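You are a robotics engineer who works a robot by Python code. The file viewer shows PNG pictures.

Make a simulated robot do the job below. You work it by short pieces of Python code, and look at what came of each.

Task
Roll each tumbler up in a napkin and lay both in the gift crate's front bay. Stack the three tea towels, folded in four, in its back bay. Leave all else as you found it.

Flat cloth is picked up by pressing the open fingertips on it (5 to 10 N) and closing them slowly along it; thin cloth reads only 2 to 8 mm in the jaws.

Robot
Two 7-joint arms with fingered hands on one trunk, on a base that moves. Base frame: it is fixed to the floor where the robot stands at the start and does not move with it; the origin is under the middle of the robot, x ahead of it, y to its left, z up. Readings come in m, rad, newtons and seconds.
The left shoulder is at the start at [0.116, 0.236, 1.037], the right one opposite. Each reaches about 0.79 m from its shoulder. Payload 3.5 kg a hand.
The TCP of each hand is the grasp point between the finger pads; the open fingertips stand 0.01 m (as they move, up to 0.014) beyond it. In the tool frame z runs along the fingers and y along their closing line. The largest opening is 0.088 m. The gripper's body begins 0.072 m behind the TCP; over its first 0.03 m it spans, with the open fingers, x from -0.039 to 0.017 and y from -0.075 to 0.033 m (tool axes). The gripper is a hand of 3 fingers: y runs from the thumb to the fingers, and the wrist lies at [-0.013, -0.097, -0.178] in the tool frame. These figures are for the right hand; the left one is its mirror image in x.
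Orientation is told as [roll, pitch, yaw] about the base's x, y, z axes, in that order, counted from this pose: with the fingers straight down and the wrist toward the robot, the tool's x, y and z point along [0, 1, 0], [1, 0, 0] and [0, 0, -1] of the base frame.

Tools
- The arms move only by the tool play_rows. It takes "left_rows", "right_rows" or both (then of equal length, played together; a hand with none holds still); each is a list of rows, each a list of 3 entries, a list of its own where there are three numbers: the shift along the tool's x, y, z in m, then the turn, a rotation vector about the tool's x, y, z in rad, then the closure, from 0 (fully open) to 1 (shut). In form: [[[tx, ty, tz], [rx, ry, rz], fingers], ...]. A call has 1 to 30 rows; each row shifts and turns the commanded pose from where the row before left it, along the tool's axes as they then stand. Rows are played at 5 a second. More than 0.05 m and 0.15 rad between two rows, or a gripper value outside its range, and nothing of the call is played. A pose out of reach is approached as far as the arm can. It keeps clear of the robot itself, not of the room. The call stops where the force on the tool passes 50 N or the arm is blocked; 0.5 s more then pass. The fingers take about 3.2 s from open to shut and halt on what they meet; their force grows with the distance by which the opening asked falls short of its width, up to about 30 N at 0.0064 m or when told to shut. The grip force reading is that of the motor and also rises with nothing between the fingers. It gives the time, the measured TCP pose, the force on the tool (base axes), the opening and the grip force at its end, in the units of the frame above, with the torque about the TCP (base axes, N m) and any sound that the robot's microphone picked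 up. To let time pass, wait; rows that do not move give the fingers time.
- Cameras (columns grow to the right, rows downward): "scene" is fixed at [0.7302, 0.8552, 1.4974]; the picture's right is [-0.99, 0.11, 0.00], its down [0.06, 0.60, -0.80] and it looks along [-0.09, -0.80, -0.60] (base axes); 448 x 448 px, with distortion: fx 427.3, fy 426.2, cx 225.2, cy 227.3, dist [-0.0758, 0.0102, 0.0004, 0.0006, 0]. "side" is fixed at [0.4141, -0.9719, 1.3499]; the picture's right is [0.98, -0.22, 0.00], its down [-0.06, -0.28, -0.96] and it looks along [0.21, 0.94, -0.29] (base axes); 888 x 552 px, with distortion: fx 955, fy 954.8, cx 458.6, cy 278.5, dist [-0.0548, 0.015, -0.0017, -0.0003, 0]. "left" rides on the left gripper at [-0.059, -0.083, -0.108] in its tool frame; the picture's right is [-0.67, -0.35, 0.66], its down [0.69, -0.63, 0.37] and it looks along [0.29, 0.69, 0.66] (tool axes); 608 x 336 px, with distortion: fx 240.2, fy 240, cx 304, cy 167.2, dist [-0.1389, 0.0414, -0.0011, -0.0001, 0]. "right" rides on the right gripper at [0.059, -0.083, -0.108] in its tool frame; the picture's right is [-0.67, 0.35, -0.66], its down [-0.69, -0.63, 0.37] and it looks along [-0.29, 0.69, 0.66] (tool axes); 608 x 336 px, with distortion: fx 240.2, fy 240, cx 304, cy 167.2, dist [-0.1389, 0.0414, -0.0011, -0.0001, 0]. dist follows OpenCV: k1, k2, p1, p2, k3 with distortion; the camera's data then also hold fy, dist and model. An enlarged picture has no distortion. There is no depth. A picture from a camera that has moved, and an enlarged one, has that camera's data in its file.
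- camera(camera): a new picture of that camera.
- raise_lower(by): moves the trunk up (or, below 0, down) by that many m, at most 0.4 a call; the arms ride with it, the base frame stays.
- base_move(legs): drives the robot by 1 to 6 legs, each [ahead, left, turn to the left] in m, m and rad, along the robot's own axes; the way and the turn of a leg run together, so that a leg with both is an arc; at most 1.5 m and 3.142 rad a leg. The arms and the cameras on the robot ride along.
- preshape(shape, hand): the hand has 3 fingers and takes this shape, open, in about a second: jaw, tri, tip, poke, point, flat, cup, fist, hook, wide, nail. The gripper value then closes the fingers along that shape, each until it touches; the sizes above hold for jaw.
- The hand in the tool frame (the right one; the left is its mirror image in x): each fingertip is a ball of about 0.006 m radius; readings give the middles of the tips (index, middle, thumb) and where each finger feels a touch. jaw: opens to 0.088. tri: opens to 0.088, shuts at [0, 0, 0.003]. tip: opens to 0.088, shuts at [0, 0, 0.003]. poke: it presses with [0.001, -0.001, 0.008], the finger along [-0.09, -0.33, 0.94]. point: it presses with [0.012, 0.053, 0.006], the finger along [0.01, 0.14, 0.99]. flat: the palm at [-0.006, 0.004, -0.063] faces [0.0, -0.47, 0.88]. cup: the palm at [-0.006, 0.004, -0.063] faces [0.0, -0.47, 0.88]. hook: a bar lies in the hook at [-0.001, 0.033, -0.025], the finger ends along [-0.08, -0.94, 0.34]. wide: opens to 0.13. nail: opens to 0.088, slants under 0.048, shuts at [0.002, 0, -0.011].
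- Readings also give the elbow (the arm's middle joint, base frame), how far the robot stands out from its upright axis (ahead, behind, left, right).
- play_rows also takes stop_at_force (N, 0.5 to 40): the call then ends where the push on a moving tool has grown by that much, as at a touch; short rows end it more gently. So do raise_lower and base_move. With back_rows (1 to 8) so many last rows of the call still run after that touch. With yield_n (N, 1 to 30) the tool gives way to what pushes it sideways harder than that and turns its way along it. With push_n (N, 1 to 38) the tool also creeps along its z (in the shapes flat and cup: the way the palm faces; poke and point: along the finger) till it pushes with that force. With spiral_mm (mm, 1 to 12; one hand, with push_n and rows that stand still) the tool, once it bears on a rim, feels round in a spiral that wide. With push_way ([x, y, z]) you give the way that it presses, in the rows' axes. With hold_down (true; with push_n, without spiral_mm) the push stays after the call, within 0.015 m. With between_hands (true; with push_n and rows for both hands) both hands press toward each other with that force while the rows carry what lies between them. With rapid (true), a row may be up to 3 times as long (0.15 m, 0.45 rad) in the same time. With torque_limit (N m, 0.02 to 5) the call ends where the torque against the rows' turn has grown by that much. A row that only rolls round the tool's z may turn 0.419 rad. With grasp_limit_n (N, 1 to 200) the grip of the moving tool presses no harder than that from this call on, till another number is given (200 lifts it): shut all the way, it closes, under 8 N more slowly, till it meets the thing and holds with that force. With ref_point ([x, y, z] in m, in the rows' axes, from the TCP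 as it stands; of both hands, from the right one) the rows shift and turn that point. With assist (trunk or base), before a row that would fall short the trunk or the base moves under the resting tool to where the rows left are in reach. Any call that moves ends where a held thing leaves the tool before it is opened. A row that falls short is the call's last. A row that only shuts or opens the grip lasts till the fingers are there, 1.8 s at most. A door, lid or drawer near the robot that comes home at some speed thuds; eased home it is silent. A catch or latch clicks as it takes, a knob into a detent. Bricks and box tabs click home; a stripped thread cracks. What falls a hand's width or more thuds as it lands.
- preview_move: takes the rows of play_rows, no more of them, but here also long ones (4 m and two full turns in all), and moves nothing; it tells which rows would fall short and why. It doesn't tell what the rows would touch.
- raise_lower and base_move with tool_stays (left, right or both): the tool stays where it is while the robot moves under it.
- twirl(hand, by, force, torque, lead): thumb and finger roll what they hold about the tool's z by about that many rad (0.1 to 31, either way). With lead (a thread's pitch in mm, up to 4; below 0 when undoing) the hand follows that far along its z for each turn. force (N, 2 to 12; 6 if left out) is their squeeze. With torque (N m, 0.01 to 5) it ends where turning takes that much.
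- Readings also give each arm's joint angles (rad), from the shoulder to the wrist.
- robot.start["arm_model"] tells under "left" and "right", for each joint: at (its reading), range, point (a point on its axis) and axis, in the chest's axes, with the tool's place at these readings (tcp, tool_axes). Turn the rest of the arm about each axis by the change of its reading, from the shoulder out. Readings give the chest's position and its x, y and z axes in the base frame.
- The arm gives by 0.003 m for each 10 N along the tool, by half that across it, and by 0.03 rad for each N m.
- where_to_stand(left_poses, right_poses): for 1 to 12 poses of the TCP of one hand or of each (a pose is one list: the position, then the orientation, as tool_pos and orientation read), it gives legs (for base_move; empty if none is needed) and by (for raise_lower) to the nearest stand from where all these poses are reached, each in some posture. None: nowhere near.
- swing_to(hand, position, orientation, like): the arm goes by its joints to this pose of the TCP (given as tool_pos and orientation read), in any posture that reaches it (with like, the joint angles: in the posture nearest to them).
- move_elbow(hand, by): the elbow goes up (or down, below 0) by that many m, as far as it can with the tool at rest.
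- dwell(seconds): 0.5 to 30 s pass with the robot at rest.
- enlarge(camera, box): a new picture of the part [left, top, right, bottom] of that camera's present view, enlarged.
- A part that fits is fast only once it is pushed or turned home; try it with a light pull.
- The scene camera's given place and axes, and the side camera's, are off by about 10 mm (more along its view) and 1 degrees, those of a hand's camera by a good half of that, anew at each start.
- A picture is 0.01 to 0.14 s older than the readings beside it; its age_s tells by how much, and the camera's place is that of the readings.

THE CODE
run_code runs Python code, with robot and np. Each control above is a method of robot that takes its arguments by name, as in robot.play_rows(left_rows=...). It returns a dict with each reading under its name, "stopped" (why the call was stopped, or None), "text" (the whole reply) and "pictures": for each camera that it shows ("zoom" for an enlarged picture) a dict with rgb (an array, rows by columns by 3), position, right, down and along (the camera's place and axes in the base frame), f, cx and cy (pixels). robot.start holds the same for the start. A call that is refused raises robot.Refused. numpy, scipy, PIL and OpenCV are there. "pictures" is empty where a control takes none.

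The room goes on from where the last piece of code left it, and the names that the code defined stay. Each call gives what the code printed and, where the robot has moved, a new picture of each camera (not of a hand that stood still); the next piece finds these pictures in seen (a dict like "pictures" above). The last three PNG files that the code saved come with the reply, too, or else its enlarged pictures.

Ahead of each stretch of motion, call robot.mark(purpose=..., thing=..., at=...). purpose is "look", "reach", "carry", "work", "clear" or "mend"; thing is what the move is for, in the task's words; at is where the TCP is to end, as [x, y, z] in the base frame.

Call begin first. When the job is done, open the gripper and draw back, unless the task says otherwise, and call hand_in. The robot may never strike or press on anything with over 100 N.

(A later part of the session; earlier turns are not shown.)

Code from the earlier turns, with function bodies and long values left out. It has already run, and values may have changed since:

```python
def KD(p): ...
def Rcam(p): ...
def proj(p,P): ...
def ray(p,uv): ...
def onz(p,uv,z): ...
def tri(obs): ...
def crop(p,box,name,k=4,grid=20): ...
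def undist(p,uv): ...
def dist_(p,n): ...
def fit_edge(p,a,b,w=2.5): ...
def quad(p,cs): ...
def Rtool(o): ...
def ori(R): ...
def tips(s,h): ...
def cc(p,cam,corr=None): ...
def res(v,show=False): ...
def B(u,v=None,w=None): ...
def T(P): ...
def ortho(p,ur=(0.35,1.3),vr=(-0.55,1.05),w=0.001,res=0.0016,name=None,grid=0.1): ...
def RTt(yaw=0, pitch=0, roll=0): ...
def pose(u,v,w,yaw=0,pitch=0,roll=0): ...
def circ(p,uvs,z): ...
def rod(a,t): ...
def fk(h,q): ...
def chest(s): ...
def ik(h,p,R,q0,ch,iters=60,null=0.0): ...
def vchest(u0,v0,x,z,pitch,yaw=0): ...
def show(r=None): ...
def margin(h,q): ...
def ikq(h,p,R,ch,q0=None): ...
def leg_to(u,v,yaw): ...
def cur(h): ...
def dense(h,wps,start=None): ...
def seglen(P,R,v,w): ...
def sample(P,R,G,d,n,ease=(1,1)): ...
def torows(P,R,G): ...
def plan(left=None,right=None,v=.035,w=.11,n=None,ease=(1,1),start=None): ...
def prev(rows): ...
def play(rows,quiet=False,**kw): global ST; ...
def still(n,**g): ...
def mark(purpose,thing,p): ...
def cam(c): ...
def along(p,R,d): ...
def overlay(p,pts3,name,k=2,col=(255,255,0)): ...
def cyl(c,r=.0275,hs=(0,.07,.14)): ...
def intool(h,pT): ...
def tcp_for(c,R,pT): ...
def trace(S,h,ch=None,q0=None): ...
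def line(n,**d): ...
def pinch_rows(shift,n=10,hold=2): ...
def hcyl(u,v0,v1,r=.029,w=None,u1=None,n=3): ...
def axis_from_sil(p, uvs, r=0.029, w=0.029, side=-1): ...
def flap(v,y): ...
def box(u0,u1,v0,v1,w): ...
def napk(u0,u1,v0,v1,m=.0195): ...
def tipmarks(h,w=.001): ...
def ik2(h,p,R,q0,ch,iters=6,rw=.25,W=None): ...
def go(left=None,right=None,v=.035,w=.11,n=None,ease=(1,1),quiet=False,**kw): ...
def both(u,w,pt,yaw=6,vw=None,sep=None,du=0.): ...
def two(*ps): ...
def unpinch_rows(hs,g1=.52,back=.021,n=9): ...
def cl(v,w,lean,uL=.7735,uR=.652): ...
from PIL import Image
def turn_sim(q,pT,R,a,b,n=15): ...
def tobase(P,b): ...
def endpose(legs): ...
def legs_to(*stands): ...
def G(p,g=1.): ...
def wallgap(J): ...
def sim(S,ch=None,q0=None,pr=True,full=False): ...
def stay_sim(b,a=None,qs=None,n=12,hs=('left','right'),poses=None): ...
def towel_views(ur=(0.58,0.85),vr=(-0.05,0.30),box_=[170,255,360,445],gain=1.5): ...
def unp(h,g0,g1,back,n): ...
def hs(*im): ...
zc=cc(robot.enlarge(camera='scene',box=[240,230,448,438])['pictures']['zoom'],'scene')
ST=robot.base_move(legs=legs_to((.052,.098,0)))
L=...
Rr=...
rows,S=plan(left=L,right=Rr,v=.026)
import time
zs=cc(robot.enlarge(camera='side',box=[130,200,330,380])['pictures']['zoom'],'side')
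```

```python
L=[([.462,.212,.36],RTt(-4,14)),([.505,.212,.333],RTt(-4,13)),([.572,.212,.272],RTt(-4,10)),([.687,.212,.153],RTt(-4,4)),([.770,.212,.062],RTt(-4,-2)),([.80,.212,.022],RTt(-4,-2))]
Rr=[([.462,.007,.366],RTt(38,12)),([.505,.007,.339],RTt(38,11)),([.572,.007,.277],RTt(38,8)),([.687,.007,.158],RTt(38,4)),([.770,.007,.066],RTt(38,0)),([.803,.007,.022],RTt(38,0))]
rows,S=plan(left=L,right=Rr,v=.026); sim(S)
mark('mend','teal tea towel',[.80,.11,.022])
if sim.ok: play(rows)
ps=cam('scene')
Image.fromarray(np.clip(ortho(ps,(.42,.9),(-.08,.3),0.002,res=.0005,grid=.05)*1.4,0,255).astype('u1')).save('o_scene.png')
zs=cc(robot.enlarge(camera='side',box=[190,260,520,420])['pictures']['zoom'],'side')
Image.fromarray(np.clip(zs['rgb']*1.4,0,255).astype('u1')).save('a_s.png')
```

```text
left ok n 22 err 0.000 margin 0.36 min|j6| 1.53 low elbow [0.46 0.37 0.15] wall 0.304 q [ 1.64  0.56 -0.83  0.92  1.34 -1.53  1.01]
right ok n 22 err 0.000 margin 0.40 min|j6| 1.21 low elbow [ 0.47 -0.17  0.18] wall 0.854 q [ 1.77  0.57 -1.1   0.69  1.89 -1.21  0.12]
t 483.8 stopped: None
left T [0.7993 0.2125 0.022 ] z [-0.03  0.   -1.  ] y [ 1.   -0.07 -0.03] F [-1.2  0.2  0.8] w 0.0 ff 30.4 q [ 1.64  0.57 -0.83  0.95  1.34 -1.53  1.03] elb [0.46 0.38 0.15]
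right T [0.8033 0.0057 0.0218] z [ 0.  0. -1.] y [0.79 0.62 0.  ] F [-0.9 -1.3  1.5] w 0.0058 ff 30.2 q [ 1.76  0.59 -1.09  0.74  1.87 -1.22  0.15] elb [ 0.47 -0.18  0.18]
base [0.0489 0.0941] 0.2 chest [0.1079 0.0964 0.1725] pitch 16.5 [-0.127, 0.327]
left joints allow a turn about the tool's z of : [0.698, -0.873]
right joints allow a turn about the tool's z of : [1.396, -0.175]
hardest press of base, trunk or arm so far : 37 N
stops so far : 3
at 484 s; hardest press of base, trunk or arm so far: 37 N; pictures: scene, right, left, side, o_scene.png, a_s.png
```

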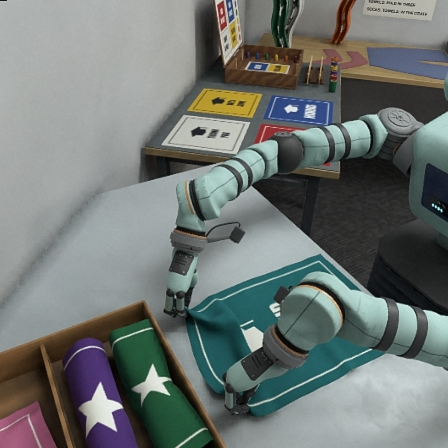

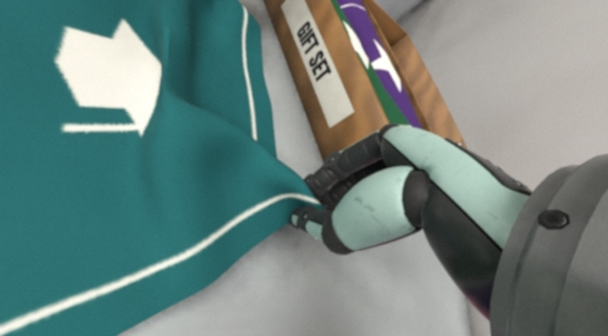

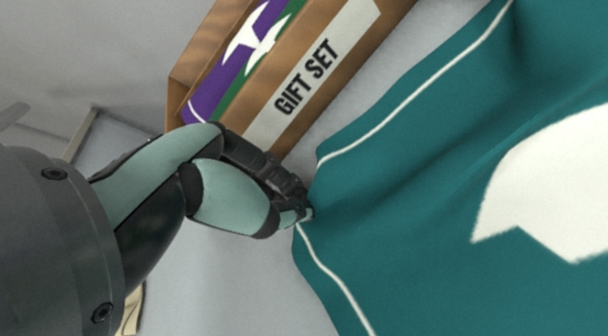

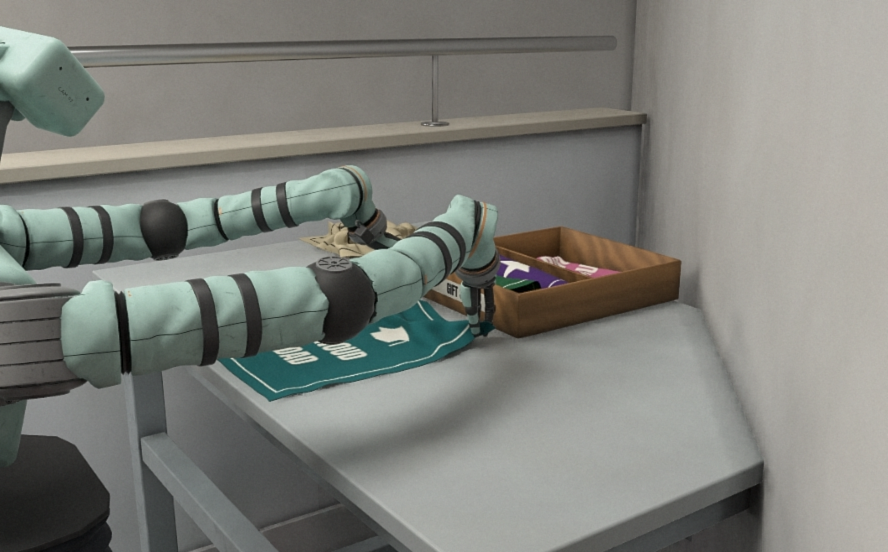

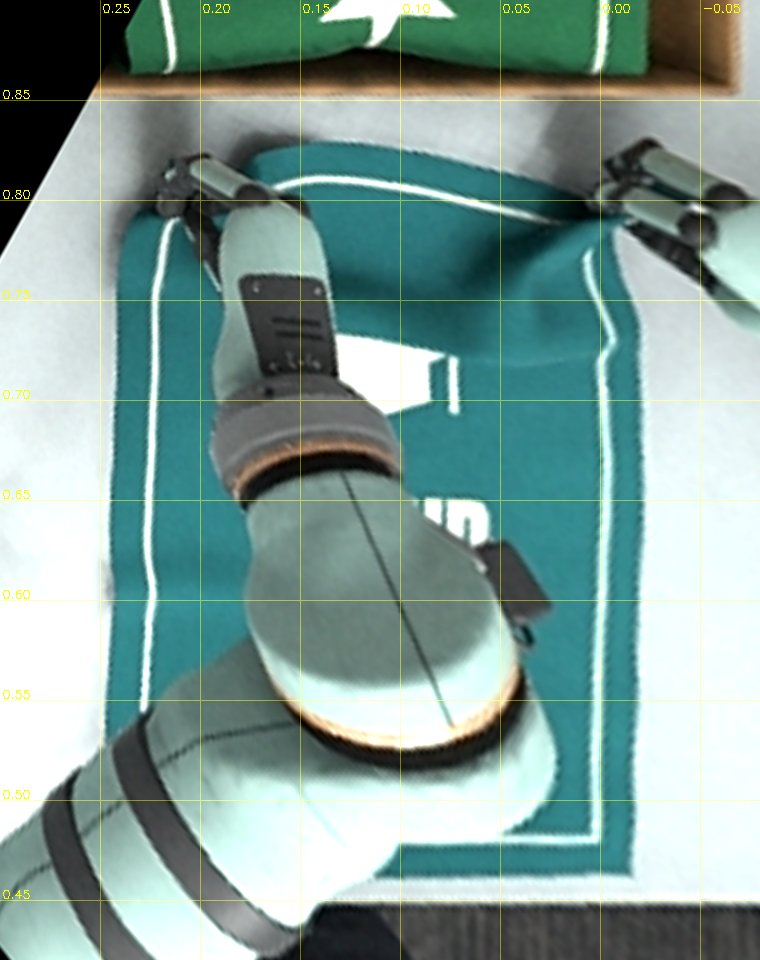

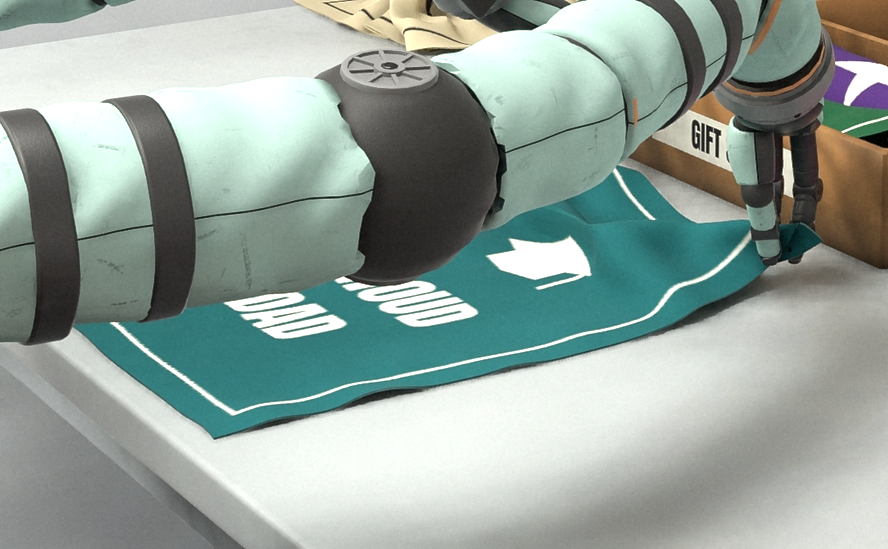

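```python
mark('mend','teal tea towel',[.66,.11,.05])
r1,S1=plan(left=[([.810,.214,.019],RTt(-4,0),.7)],right=[([.814,.003,.02],RTt(38,0),.7)],n=6,ease=(0,0))
for h in r1:
    for r,g in zip(r1[h],np.linspace(1,.66,7)[1:]): r[2]=float(g)
play(r1,quiet=True)
L=[([.805,.215,.052],RTt(-4,0),.6),([.73,.218,.07],RTt(-2,1),.58),([.662,.22,.05],RTt(0,1),.58)]
Rr=[([.808,.003,.054],RTt(36,0),.6),([.73,.004,.07],RTt(18,0),.58),([.662,.005,.05],RTt(0,.3),.58)]
go(left=L,right=Rr,v=.028,ease=(0,1))
ps=cam('scene')
Image.fromarray(np.clip(ortho(ps,(.42,.9),(-.08,.3),0.002,res=.0005,grid=.05)*1.4,0,255).astype('u1')).save('o_scene.png')
pl=cam('left'); pr=cam('right')
a=ortho(pl,(.55,.88),(.08,.28),0.002,res=.0004,grid=.025); b=ortho(pr,(.55,.88),(-.06,.14),0.002,res=.0004,grid=.025)
Image.fromarray(hs(a,b)).save('o_h.png')
zs=cc(robot.enlarge(camera='side',box=[190,260,520,420])['pictures']['zoom'],'side')
Image.fromarray(np.clip(zs['rgb']*1.4,0,255).astype('u1')).save('a_s.png')
```

```text
left ok n 8 err 0.000 margin 0.70 min|j6| 1.47 low elbow [0.43 0.48 0.15] wall 0.297 q [ 1.51  0.9  -0.85  1.81  1.54 -1.93  1.72]
right ok n 8 err 0.000 margin 0.52 min|j6| 1.23 low elbow [ 0.47 -0.15  0.18] wall 0.798 q [ 1.93  0.97 -1.41  1.77  1.6  -1.54  1.78]
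t 488.1 stopped: None
left T [0.6616 0.2203 0.0489] z [ 0.02  0.   -1.  ] y [ 1.   -0.01  0.02] F [-0.6 -0.5  2.3] w 0.0365 ff 0.0 q [ 1.5   0.9  -0.85  1.82  1.52 -1.92  1.71] elb [0.43 0.48 0.14]
right T [0.6611 0.0058 0.0503] z [ 0.01 -0.   -1.  ] y [1. 0. 0.] F [ 0.2 -0.2  0.9] w 0.0362 ff 0.1 q [ 1.93  0.96 -1.42  1.77  1.6  -1.54  1.78] elb [ 0.43 -0.26  0.25]
base [0.0489 0.0941] 0.2 chest [0.1072 0.0966 0.1726] pitch 16.4 [-0.127, 0.327]
left joints allow a turn about the tool's z of : [2.269, -1.571]
right joints allow a turn about the tool's z of : [1.571, -2.269]
hardest press of base, trunk or arm so far : 37 N
stops so far : 3
at 488 s; hardest press of base, trunk or arm so far: 37 N; pictures: scene, right, left, side, o_scene.png, o_h.png, a_s.png
```

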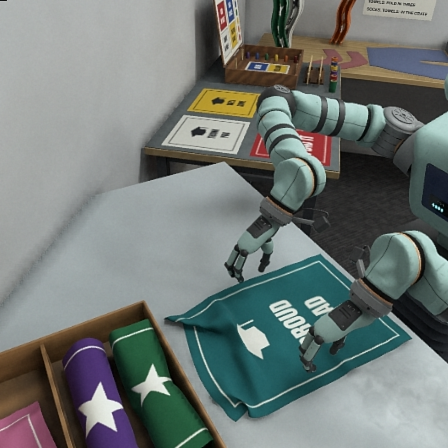

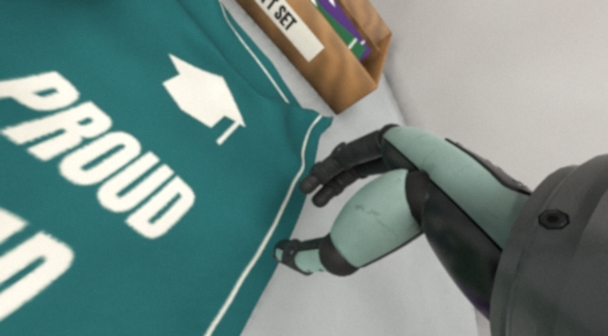

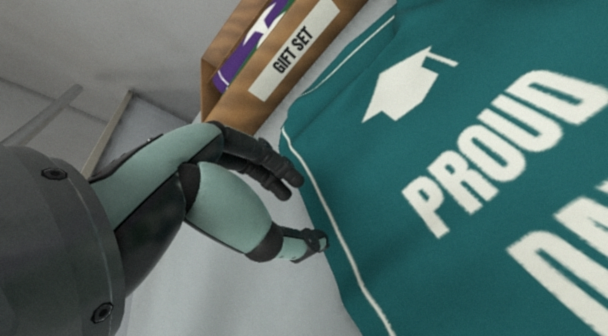

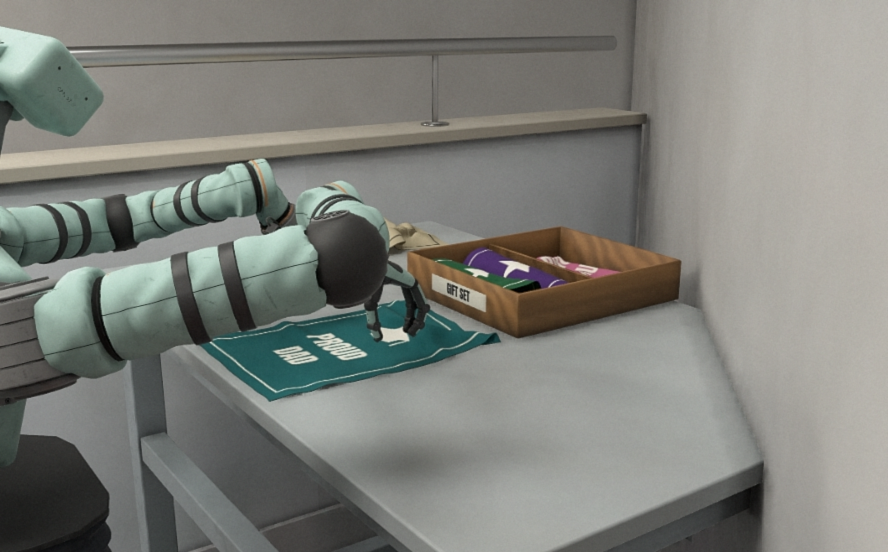

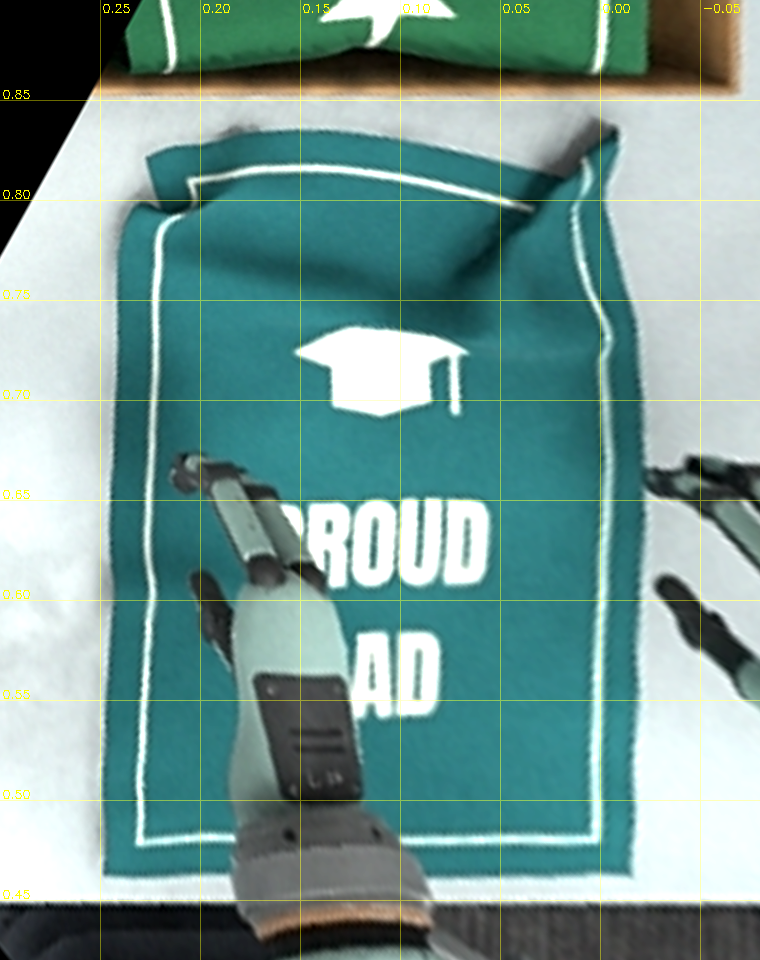

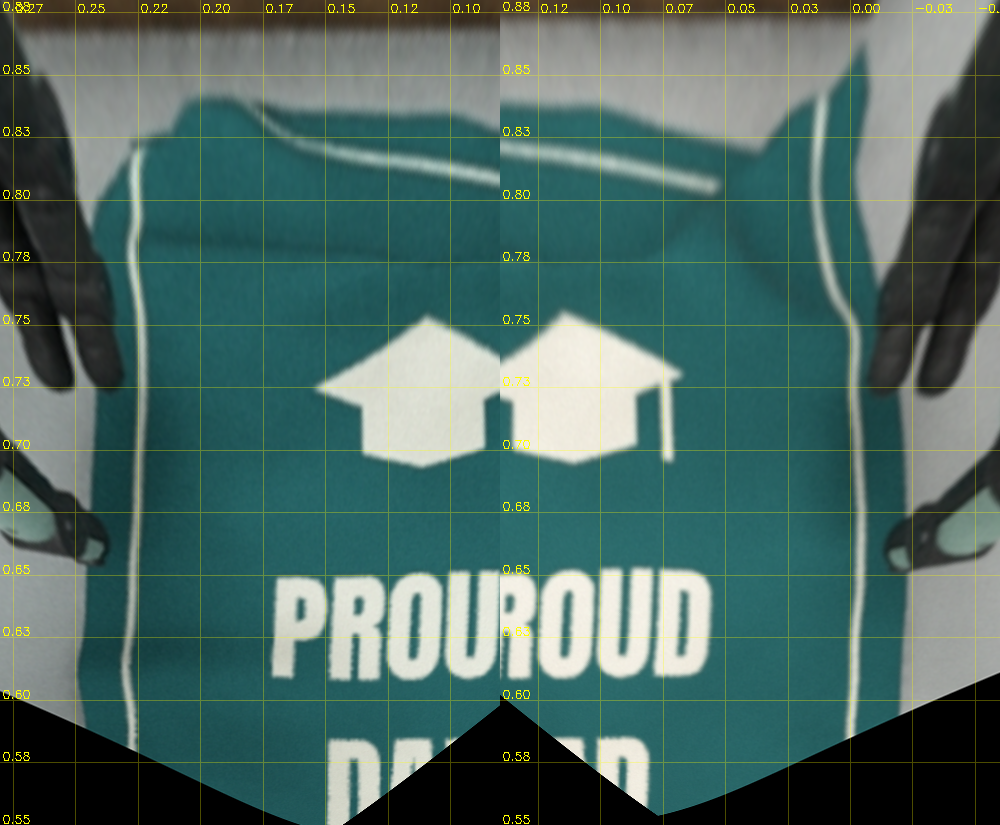

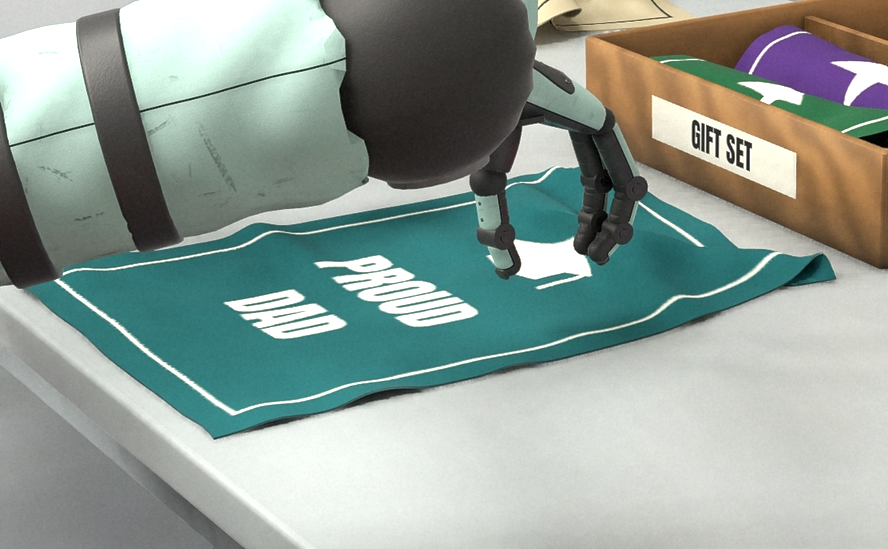

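```python
mark('reach','teal tea towel',[.658,.11,.0115])
go(left=[([.6582,.216,.0135],RTt(0,1),.58)],right=[([.6585,.007,.0135],RTt(0,.3),.58)],v=.014,quiet=True)
mark('work','teal tea towel',[.658,.11,.0115])
play(still(6,left=.58,right=.58),push_n=9.5,quiet=True)
print(T(tips(ST,'left')).round(4),T(tips(ST,'right')).round(4))
play(pinch_rows({'left':0.0,'right':0.0},n=10,hold=2),push_n=9.5)
print(T(tips(ST,'left')).round(4),T(tips(ST,'right')).round(4))
ps=cam('scene')
Image.fromarray(np.clip(ortho(ps,(.42,.9),(-.08,.3),0.002,res=.0005,grid=.05)*1.4,0,255).astype('u1')).save('o_scene.png')
```

```text
[[0.6817 0.2106 0.0089]
 [0.6809 0.2247 0.0088]
 [0.6341 0.2157 0.0084]] [[ 0.6815  0.0126  0.0078]
 [ 0.6821 -0.0028  0.0079]
 [ 0.6345  0.0069  0.0073]]
t 496.5 stopped: None
left T [0.6577 0.2161 0.0097] z [ 0.02 -0.   -1.  ] y [1.   0.   0.02] F [-2.2  1.6 11. ] w 0.0035 ff 29.9 q [ 1.42  0.87 -0.88  1.83  1.41 -1.86  1.72] elb [0.43 0.48 0.12]
right T [0.6579 0.0065 0.0092] z [ 0.02  0.   -1.  ] y [ 1.   -0.    0.02] F [-1.7 -0.8  8.8] w 0.0064 ff 29.7 q [ 1.85  0.94 -1.44  1.79  1.47 -1.48  1.82] elb [ 0.44 -0.26  0.22]
base [0.0489 0.0941] 0.2 chest [0.1039 0.0967 0.1729] pitch 16.2 [-0.127, 0.327]
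left_mean force : [-0.85, -0.85, 9.08]
right_mean force : [-0.02, -0.85, 8.92]
left joints allow a turn about the tool's z of : [2.443, -1.571]
right joints allow a turn about the tool's z of : [1.571, -2.618]
hardest press of base, trunk or arm so far : 37 N
stops so far : 3
[[0.6659 0.2104 0.0082]
 [0.6617 0.2272 0.0086]
 [0.6552 0.2141 0.0087]] [[ 0.6648  0.0114  0.0067]
 [ 0.6678 -0.0015  0.0072]
 [ 0.6539  0.0081  0.0077]]
at 497 s; hardest press of base, trunk or arm so far: 37 N; pictures: scene, right, left, side, o_scene.png
```

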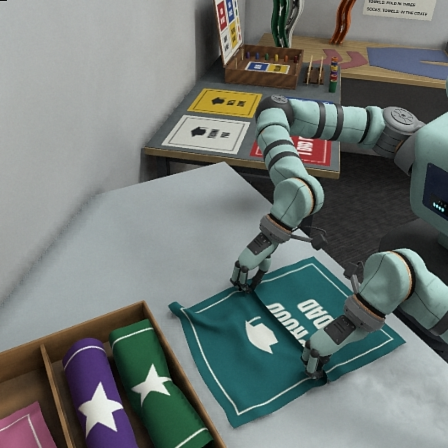

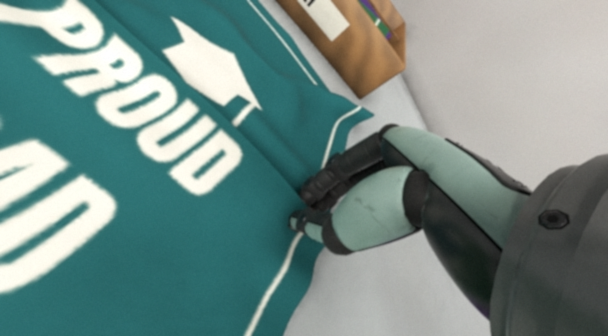

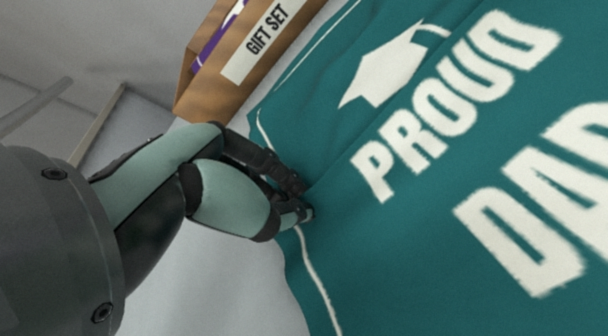

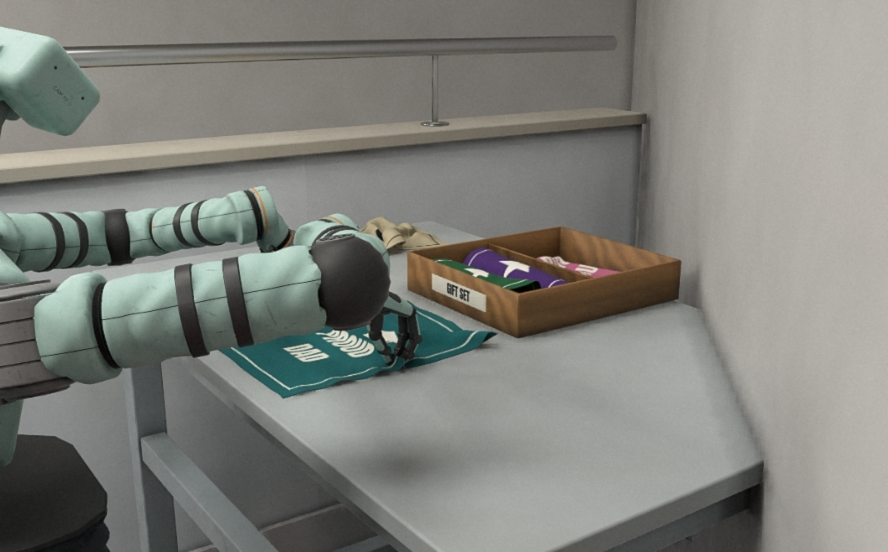

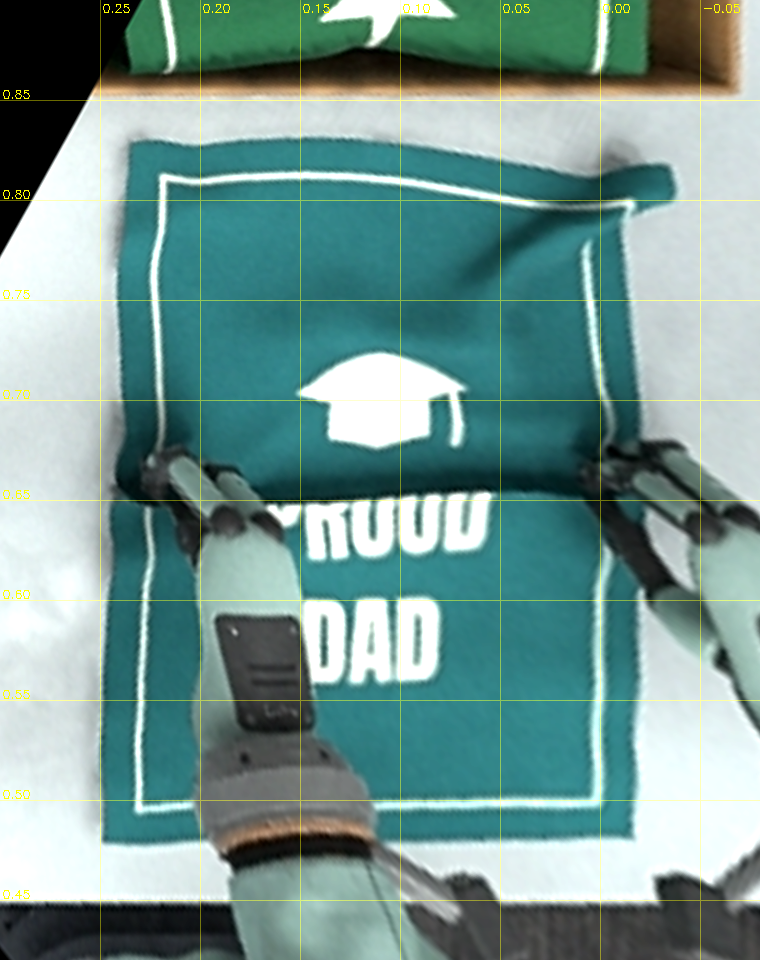

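```python
VW=.1113; SEP=.2095
L,Rr=two(both(.657,.05,1,0),both(.62,.155,3,2),both(.55,.218,5,3))
rows,S=plan(left=L,right=Rr,v=.026); sim(S)
mark('work','teal tea towel',[.55,VW,.218])
if sim.ok: play(rows)
time.sleep(1.5)
zs=cc(robot.enlarge(camera='side',box=[190,200,400,390])['pictures']['zoom'],'side')
Image.fromarray(np.clip(zs['rgb']*1.4,0,255).astype('u1')).save('a_s.png')
zc=cc(robot.enlarge(camera='scene',box=[258,170,448,360])['pictures']['zoom'],'scene')
Image.fromarray(np.clip(zc['rgb']*1.6,0,255).astype('u1')).resize((896,896)).save('a_zoom.png')
```

```text
left ok n 12 err 0.000 margin 0.46 min|j6| 1.87 low elbow [0.42 0.48 0.12] wall 0.288 q [ 1.94  1.12 -0.85  2.05  2.14 -2.21  2.04]
right ok n 12 err 0.000 margin 0.49 min|j6| 1.48 low elbow [ 0.43 -0.27  0.23] wall 0.796 q [ 2.32  1.16 -1.33  2.03  2.06 -1.81  1.92]
t 499.8 stopped: None
left T [0.552  0.2159 0.2149] z [ 0.08 -0.   -1.  ] y [ 1.   -0.05  0.08] F [-0.8 -1.1 -0.5] w 0.0006 ff 29.7 q [ 1.95  1.12 -0.87  2.06  2.13 -2.19  2.04] elb [0.4  0.5  0.28]
right T [0.5526 0.0074 0.2141] z [ 0.07  0.01 -1.  ] y [1.   0.05 0.07] F [0.2 1.1 0.5] w 0.0 ff 30.0 q [ 2.31  1.15 -1.33  2.03  2.05 -1.81  1.93] elb [ 0.37 -0.29  0.35]
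base [0.0489 0.0941] 0.0 chest [0.1058 0.0965 0.1738] pitch 16.3 [-0.127, 0.327]
left joints allow a turn about the tool's z of : [1.745, -1.396]
right joints allow a turn about the tool's z of : [1.396, -1.92]
hardest press of base, trunk or arm so far : 37 N
stops so far : 3
at 502 s; hardest press of base, trunk or arm so far: 37 N; pictures: scene, right, left, side, a_s.png, a_zoom.png
```

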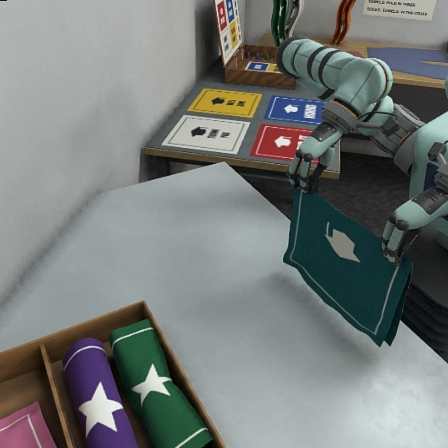

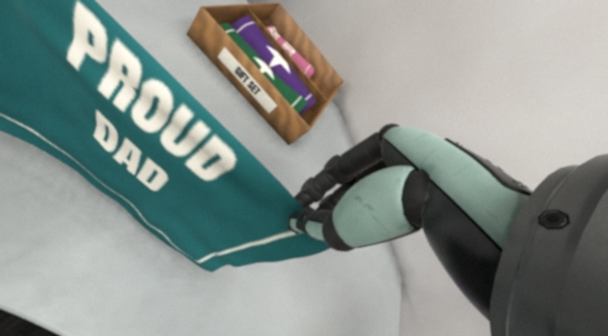

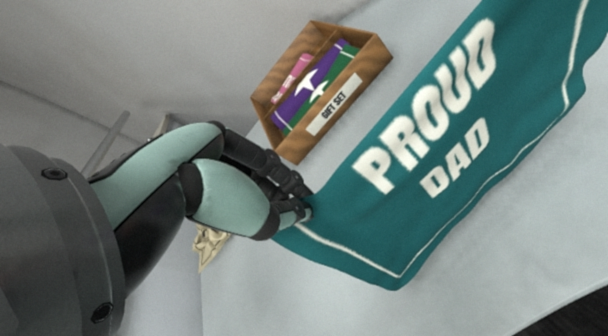

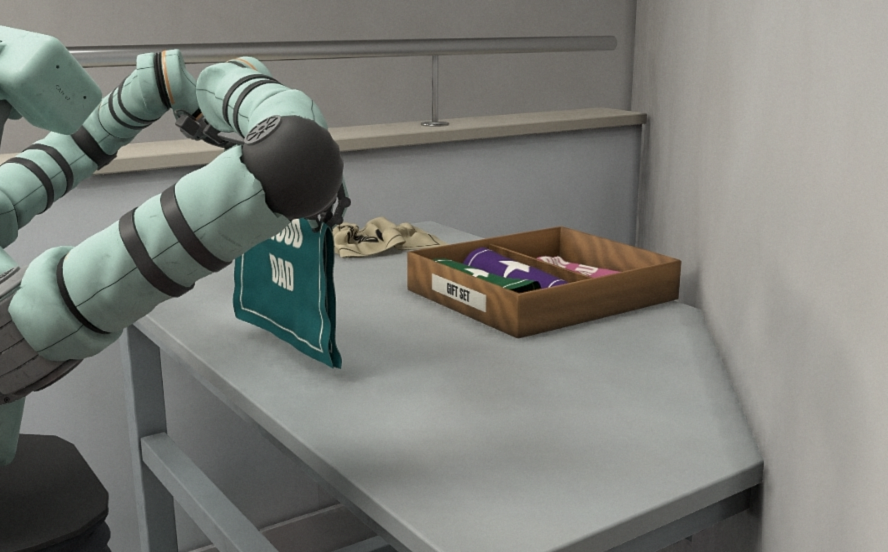

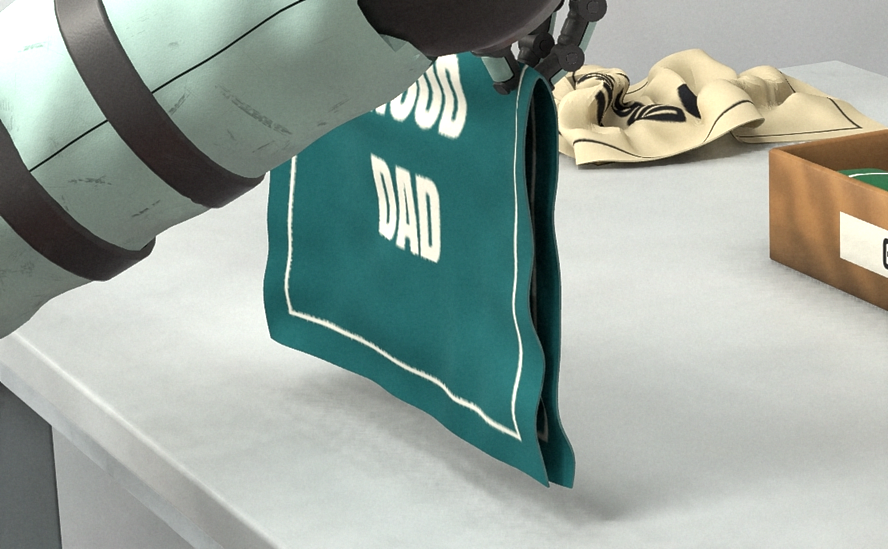

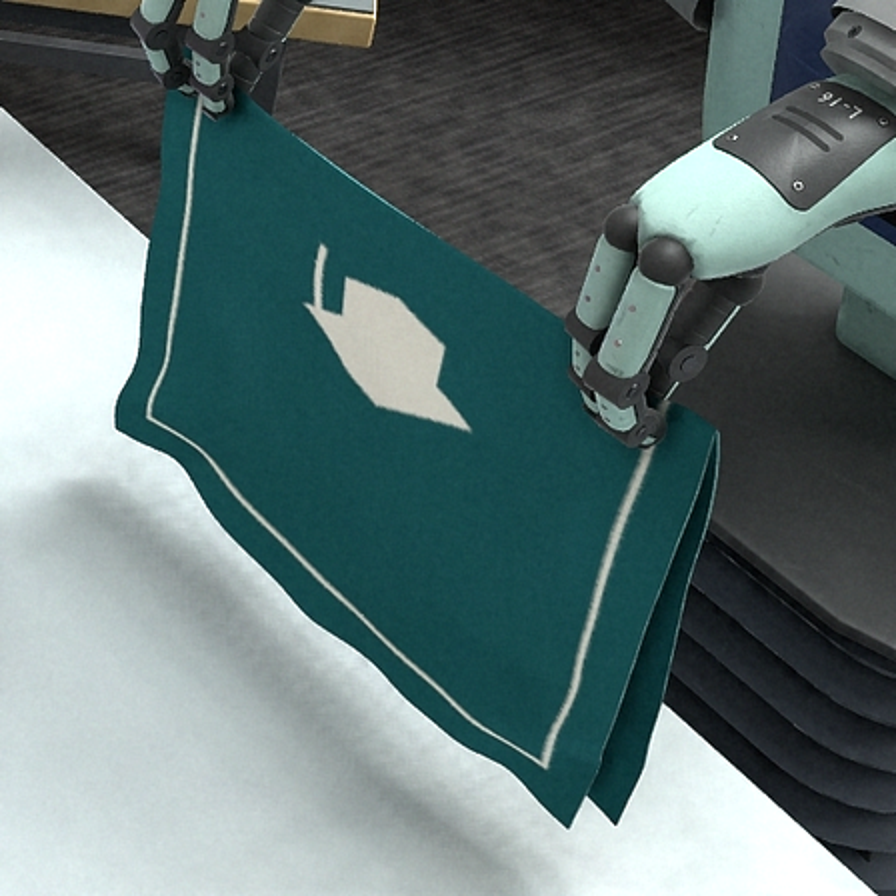

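```python
L,Rr=two(both(.548,.192,4,3),both(.572,.171,2,3),both(.622,.122,-5,2),both(.687,.06,-16,1),both(.729,.019,-25,0))
rows,S=plan(left=L,right=Rr,v=.02,w=.08); sim(S)
mark('work','teal tea towel',[.729,VW,.019])
if sim.ok: play(rows)
ps=cam('scene')
Image.fromarray(np.clip(ortho(ps,(.5,.8),(-.08,.3),0.003,res=.0005,grid=.05)*1.4,0,255).astype('u1')).save('o_scene.png')
zs=cc(robot.enlarge(camera='side',box=[220,270,480,410])['pictures']['zoom'],'side')
Image.fromarray(np.clip(zs['rgb']*1.4,0,255).astype('u1')).save('a_s.png')
```

```text
left ok n 16 err 0.000 margin 0.40 min|j6| 1.99 low elbow [0.46 0.39 0.17] wall 0.280 q [ 1.71  0.54 -0.87  0.84  1.79 -1.99  1.23]
right ok n 16 err 0.000 margin 0.43 min|j6| 1.65 low elbow [ 0.47 -0.15  0.21] wall 0.796 q [ 1.9   0.55 -1.36  0.78  2.09 -1.73  1.16]
t 505.8 stopped: None
left T [0.7297 0.2155 0.019 ] z [-0.42 -0.   -0.91] y [ 0.91 -0.   -0.42] F [-3.6 -1.   2.6] w 0.0003 ff 30.0 q [ 1.7   0.56 -0.87  0.86  1.79 -2.    1.25] elb [0.47 0.37 0.17]
right T [0.7299 0.006  0.0193] z [-0.42  0.   -0.91] y [ 0.91  0.   -0.42] F [ 0.5  1.9 -0.6] w 0.0 ff 29.6 q [ 1.9   0.57 -1.35  0.81  2.08 -1.72  1.18] elb [ 0.47 -0.16  0.21]
base [0.0489 0.0941] 0.2 chest [0.1076 0.0966 0.1732] pitch 16.4 [-0.127, 0.327]
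left joints allow a turn about the tool's z of : [0.698, -0.698]
right joints allow a turn about the tool's z of : [0.524, -0.698]
hardest press of base, trunk or arm so far : 37 N
stops so far : 3
at 506 s; hardest press of base, trunk or arm so far: 37 N; pictures: scene, right, left, side, o_scene.png, a_s.png
```

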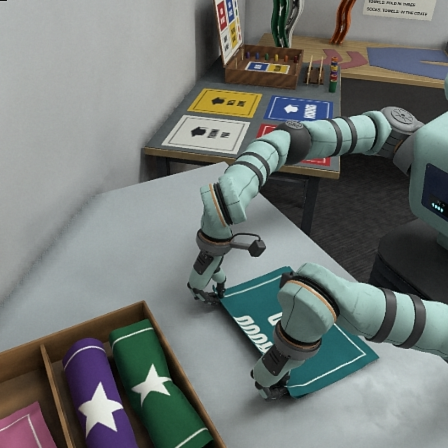

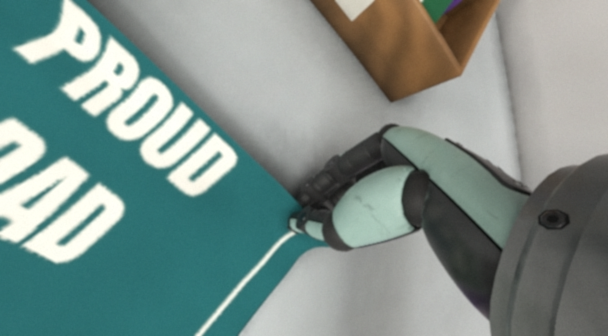

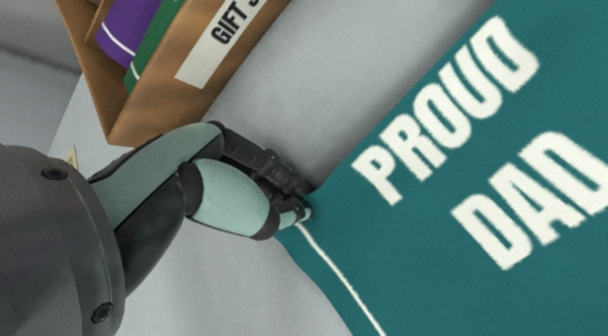

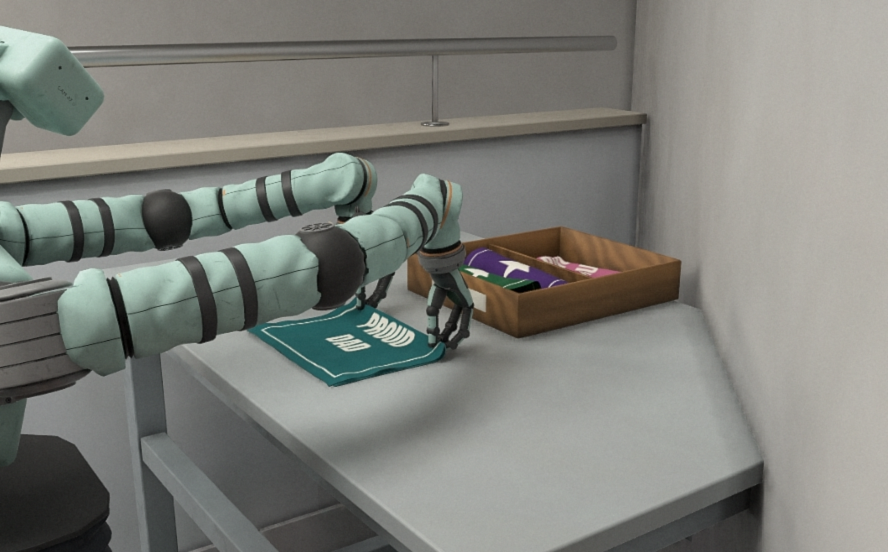

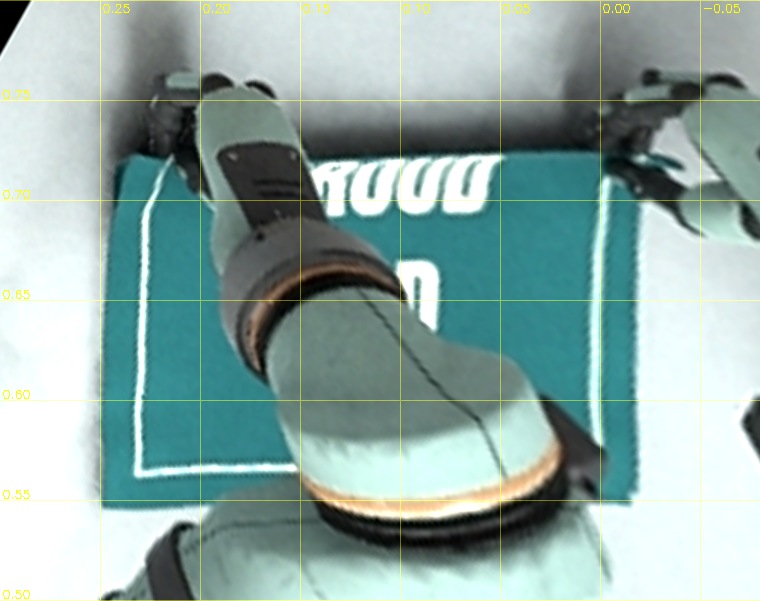

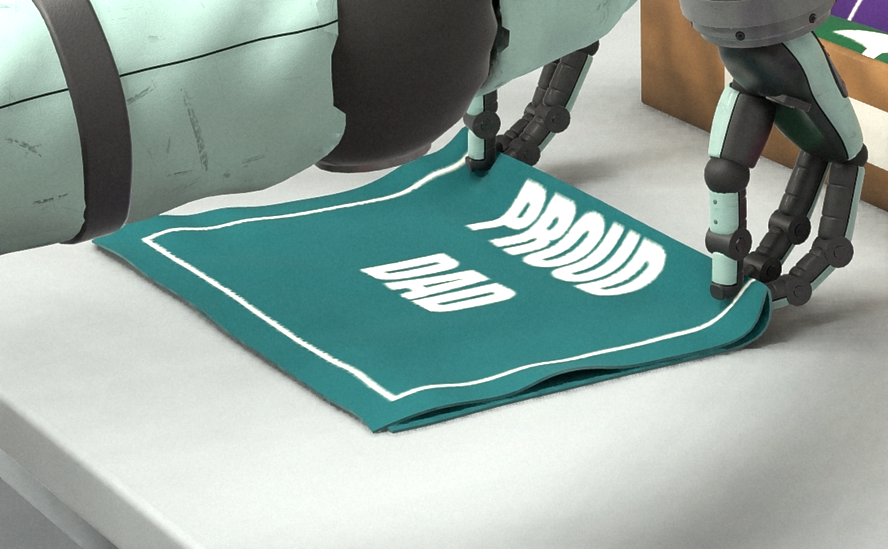

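```python
def fold2_paths(vc,uL,uR,v0):
    L=[([uL+.035,vc+.095,.055],RTt(-8,-14),.6),([uL+.015,vc+.05,.075],RTt(-50,-4),.52),([uL,vc,.05],RTt(-90,1),.48)]
    Rr=[([uL+.03,vc-.108,.055],RTt(6,-14),.6),([uR+.05,vc-.075,.085],RTt(48,-4),.52),([uR,vc,.05],RTt(90,.3),.48)]
    return L,Rr
def fold2_rest(vc,uL,uR,vs,sgn=-1):
    a=[cl(vc,.0135,0,uL,uR),cl(vc,.08,0,uL,uR),cl(vs,.15,0,uL,uR),cl(vs+sgn*.005,.118,-sgn*3,uL,uR),cl(vs+sgn*.03,.092,-sgn*8,uL,uR),cl(vs+sgn*.075,.05,-sgn*17,uL,uR),cl(vs+sgn*.112,.02,-sgn*25,uL,uR)]
    return two(*a)
L,Rr=fold2_paths(.116,.698,.583,.094)
for sgn in(-1,1):
    L2,R2=fold2_rest(.116,.698,.583,.125 if sgn<0 else .07,sgn)
    rows,S=plan(left=L+L2,right=Rr+R2); sim(S)
```

```text
left BAD n 28 err 0.034 margin 0.38 min|j6| 1.75 low elbow [0.46 0.34 0.12] wall 0.362 q [ 1.89  0.05 -0.66  0.42  1.72 -1.96 -0.23]
right BAD n 28 err 0.000 margin 0.46 min|j6| 1.26 low elbow [ 0.38 -0.33  0.08] wall 0.771 q [ 1.14  0.97 -0.62  1.68  2.4  -1.26 -0.55]
left BAD n 28 err 0.000 margin 0.46 min|j6| 1.75 low elbow [0.44 0.41 0.07] wall 0.362 q [ 1.32  0.54 -0.27  0.97  2.27 -1.81 -0.57]
right ok n 28 err 0.000 margin 0.41 min|j6| 1.38 low elbow [ 0.45 -0.23  0.15] wall 0.621 q [ 1.94  0.34 -1.26  1.12  2.24 -1.72  0.15]
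at 506 s; hardest press of base, trunk or arm so far: 37 N; pictures: none, as the robot has not moved
```

```python
def fold2_rest(vc,uL,uR,vs,sgn=-1,du=0.,lean=25):
    a=[cl(vc,.0135,0,uL,uR),cl(vc,.08,0,uL,uR)]
    uL+=du;uR+=du;k=lean/25
    a+=[cl(vs,.15,0,uL,uR),cl(vs+sgn*.005,.118,-sgn*3*k,uL,uR),cl(vs+sgn*.03,.092,-sgn*8*k,uL,uR),cl(vs+sgn*.075,.05,-sgn*17*k,uL,uR),cl(vs+sgn*.112,.02,-sgn*25*k,uL,uR)]
    return two(*a)
for vs,sgn,du,lean in [(.16,-1,-.04,25),(.19,-1,-.03,20),(.19,-1,0,20),(.21,-1,0,15),(.03,1,0,20),(.0,1,-.03,15)]:
    print(vs,sgn,du,lean)
    L2,R2=fold2_rest(.116,.698,.583,vs,sgn,du,lean)
    rows,S=plan(left=L+L2,right=Rr+R2); sim(S)
```

```text
0.16 -1 -0.04 25
left ok n 29 err 0.000 margin 0.51 min|j6| 1.75 low elbow [0.46 0.34 0.12] wall 0.362 q [ 1.81  0.18 -0.79  0.71  1.96 -2.05 -0.04]
right BAD n 29 err 0.000 margin 0.55 min|j6| 1.12 low elbow [ 0.38 -0.33  0.07] wall 0.741 q [ 1.12  0.97 -0.66  1.87  2.25 -1.12 -0.42]
0.19 -1 -0.03 20
left ok n 29 err 0.000 margin 0.47 min|j6| 1.75 low elbow [0.46 0.34 0.12] wall 0.362 q [ 1.72  0.29 -0.73  0.85  1.97 -2.04 -0.06]
right BAD n 29 err 0.000 margin 0.57 min|j6| 1.14 low elbow [ 0.4  -0.3   0.09] wall 0.711 q [ 1.26  0.9  -0.76  1.81  2.16 -1.14 -0.31]
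0.19 -1 0 20
left ok n 29 err 0.000 margin 0.39 min|j6| 1.75 low elbow [0.46 0.34 0.12] wall 0.362 q [ 1.86  0.17 -0.71  0.43  1.9  -1.95 -0.34]
right BAD n 29 err 0.000 margin 0.54 min|j6| 1.20 low elbow [ 0.42 -0.29  0.09] wall 0.711 q [ 1.29  0.85 -0.76  1.67  2.21 -1.2  -0.37]
0.21 -1 0 15
left ok n 29 err 0.000 margin 0.49 min|j6| 1.75 low elbow [0.46 0.34 0.12] wall 0.362 q [ 1.74  0.29 -0.66  0.67  1.95 -1.97 -0.27]
right ok n 29 err 0.000 margin 0.55 min|j6| 1.22 low elbow [ 0.43 -0.27  0.1 ] wall 0.691 q [ 1.39  0.81 -0.84  1.65  2.16 -1.22 -0.27]
0.03 1 0 20
left BAD n 29 err 0.006 margin 0.30 min|j6| 1.75 low elbow [0.45 0.38 0.08] wall 0.362 q [ 1.38  0.48 -0.33  0.98  2.16 -1.77 -0.51]
right ok n 29 err 0.000 margin 0.35 min|j6| 1.38 low elbow [ 0.45 -0.23  0.15] wall 0.679 q [ 1.85  0.51 -1.2   1.33  2.2  -1.66  0.14]
0.0 1 -0.03 15
left BAD n 30 err 0.000 margin 0.55 min|j6| 1.71 low elbow [0.44 0.39 0.07] wall 0.362 q [ 1.36  0.49 -0.42  1.18  2.09 -1.71 -0.35]
right ok n 30 err 0.000 margin 0.32 min|j6| 1.38 low elbow [ 0.45 -0.23  0.14] wall 0.726 q [ 1.76  0.68 -1.14  1.61  2.15 -1.58  0.19]
at 506 s; hardest press of base, trunk or arm so far: 37 N; pictures: none, as the robot has not moved
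```

```python
mark('clear','teal tea towel',[.74,.11,.03])
r1,S1=plan(left=[([.739,.2155,.023],RTt(0,-24),.7)],right=[([.739,.006,.023],RTt(0,-24),.7)],n=6,ease=(0,0))
for h in r1:
    for r,g in zip(r1[h],np.linspace(1,.68,7)[1:]): r[2]=float(g)
play(r1,quiet=True)
L=[([.742,.213,.058],RTt(-6,-16),.6),([.715,.166,.078],RTt(-50,-4),.52),([.70,.116,.052],RTt(-90,1),.48)]
Rr=[([.738,.007,.058],RTt(5,-16),.6),([.635,.04,.085],RTt(48,-4),.52),([.583,.116,.052],RTt(90,.3),.48)]
mark('reach','teal tea towel',[.64,.116,.052])
go(left=L,right=Rr,v=.03,w=.12,ease=(0,1))
ps=cam('scene')
Image.fromarray(np.clip(ortho(ps,(.5,.8),(-.08,.3),0.003,res=.0005,grid=.05)*1.4,0,255).astype('u1')).save('o_scene.png')
pl=cam('left'); pr=cam('right')
a=ortho(pl,(.52,.78),(-.05,.28),0.004,res=.0005,grid=.025); b=ortho(pr,(.52,.78),(-.05,.28),0.004,res=.0005,grid=.025)
Image.fromarray(hs(a,b)).save('o_h.png')
zs=cc(robot.enlarge(camera='side',box=[220,270,480,410])['pictures']['zoom'],'side')
Image.fromarray(np.clip(zs['rgb']*1.4,0,255).astype('u1')).save('a_s.png')
```

```text
left ok n 16 err 0.000 margin 0.74 min|j6| 1.75 low elbow [0.46 0.37 0.14] wall 0.366 q [ 1.63  0.43 -0.53  0.86  2.09 -1.9  -0.3 ]
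right ok n 16 err 0.000 margin 0.67 min|j6| 1.37 low elbow [ 0.46 -0.23  0.17] wall 0.775 q [ 1.66  0.74 -0.99  1.55  2.19 -1.43 -0.03]
t 512.1 stopped: None
left T [0.6998 0.1166 0.0529] z [ 0.   -0.03 -1.  ] y [ 0.   -1.    0.03] F [-1.8  0.9  1.7] w 0.0447 ff 0.0 q [ 1.63  0.44 -0.53  0.88  2.08 -1.89 -0.29] elb [0.46 0.34 0.14]
right T [0.5826 0.1171 0.0518] z [-0.  0. -1.] y [0.01 1.   0.  ] F [-0.3 -1.4  0.8] w 0.0449 ff 0.1 q [ 1.66  0.74 -0.99  1.57  2.17 -1.42 -0.  ] elb [ 0.45 -0.23  0.17]
base [0.0489 0.0941] 0.2 chest [0.1075 0.0964 0.1729] pitch 16.4 [-0.127, 0.327]
left joints allow a turn about the tool's z of : [0.175, -1.222]
right joints allow a turn about the tool's z of : [2.618, -1.047]
hardest press of base, trunk or arm so far : 37 N
stops so far : 3
at 512 s; hardest press of base, trunk or arm so far: 37 N; pictures: scene, right, left, side, o_scene.png, o_h.png, a_s.png
```

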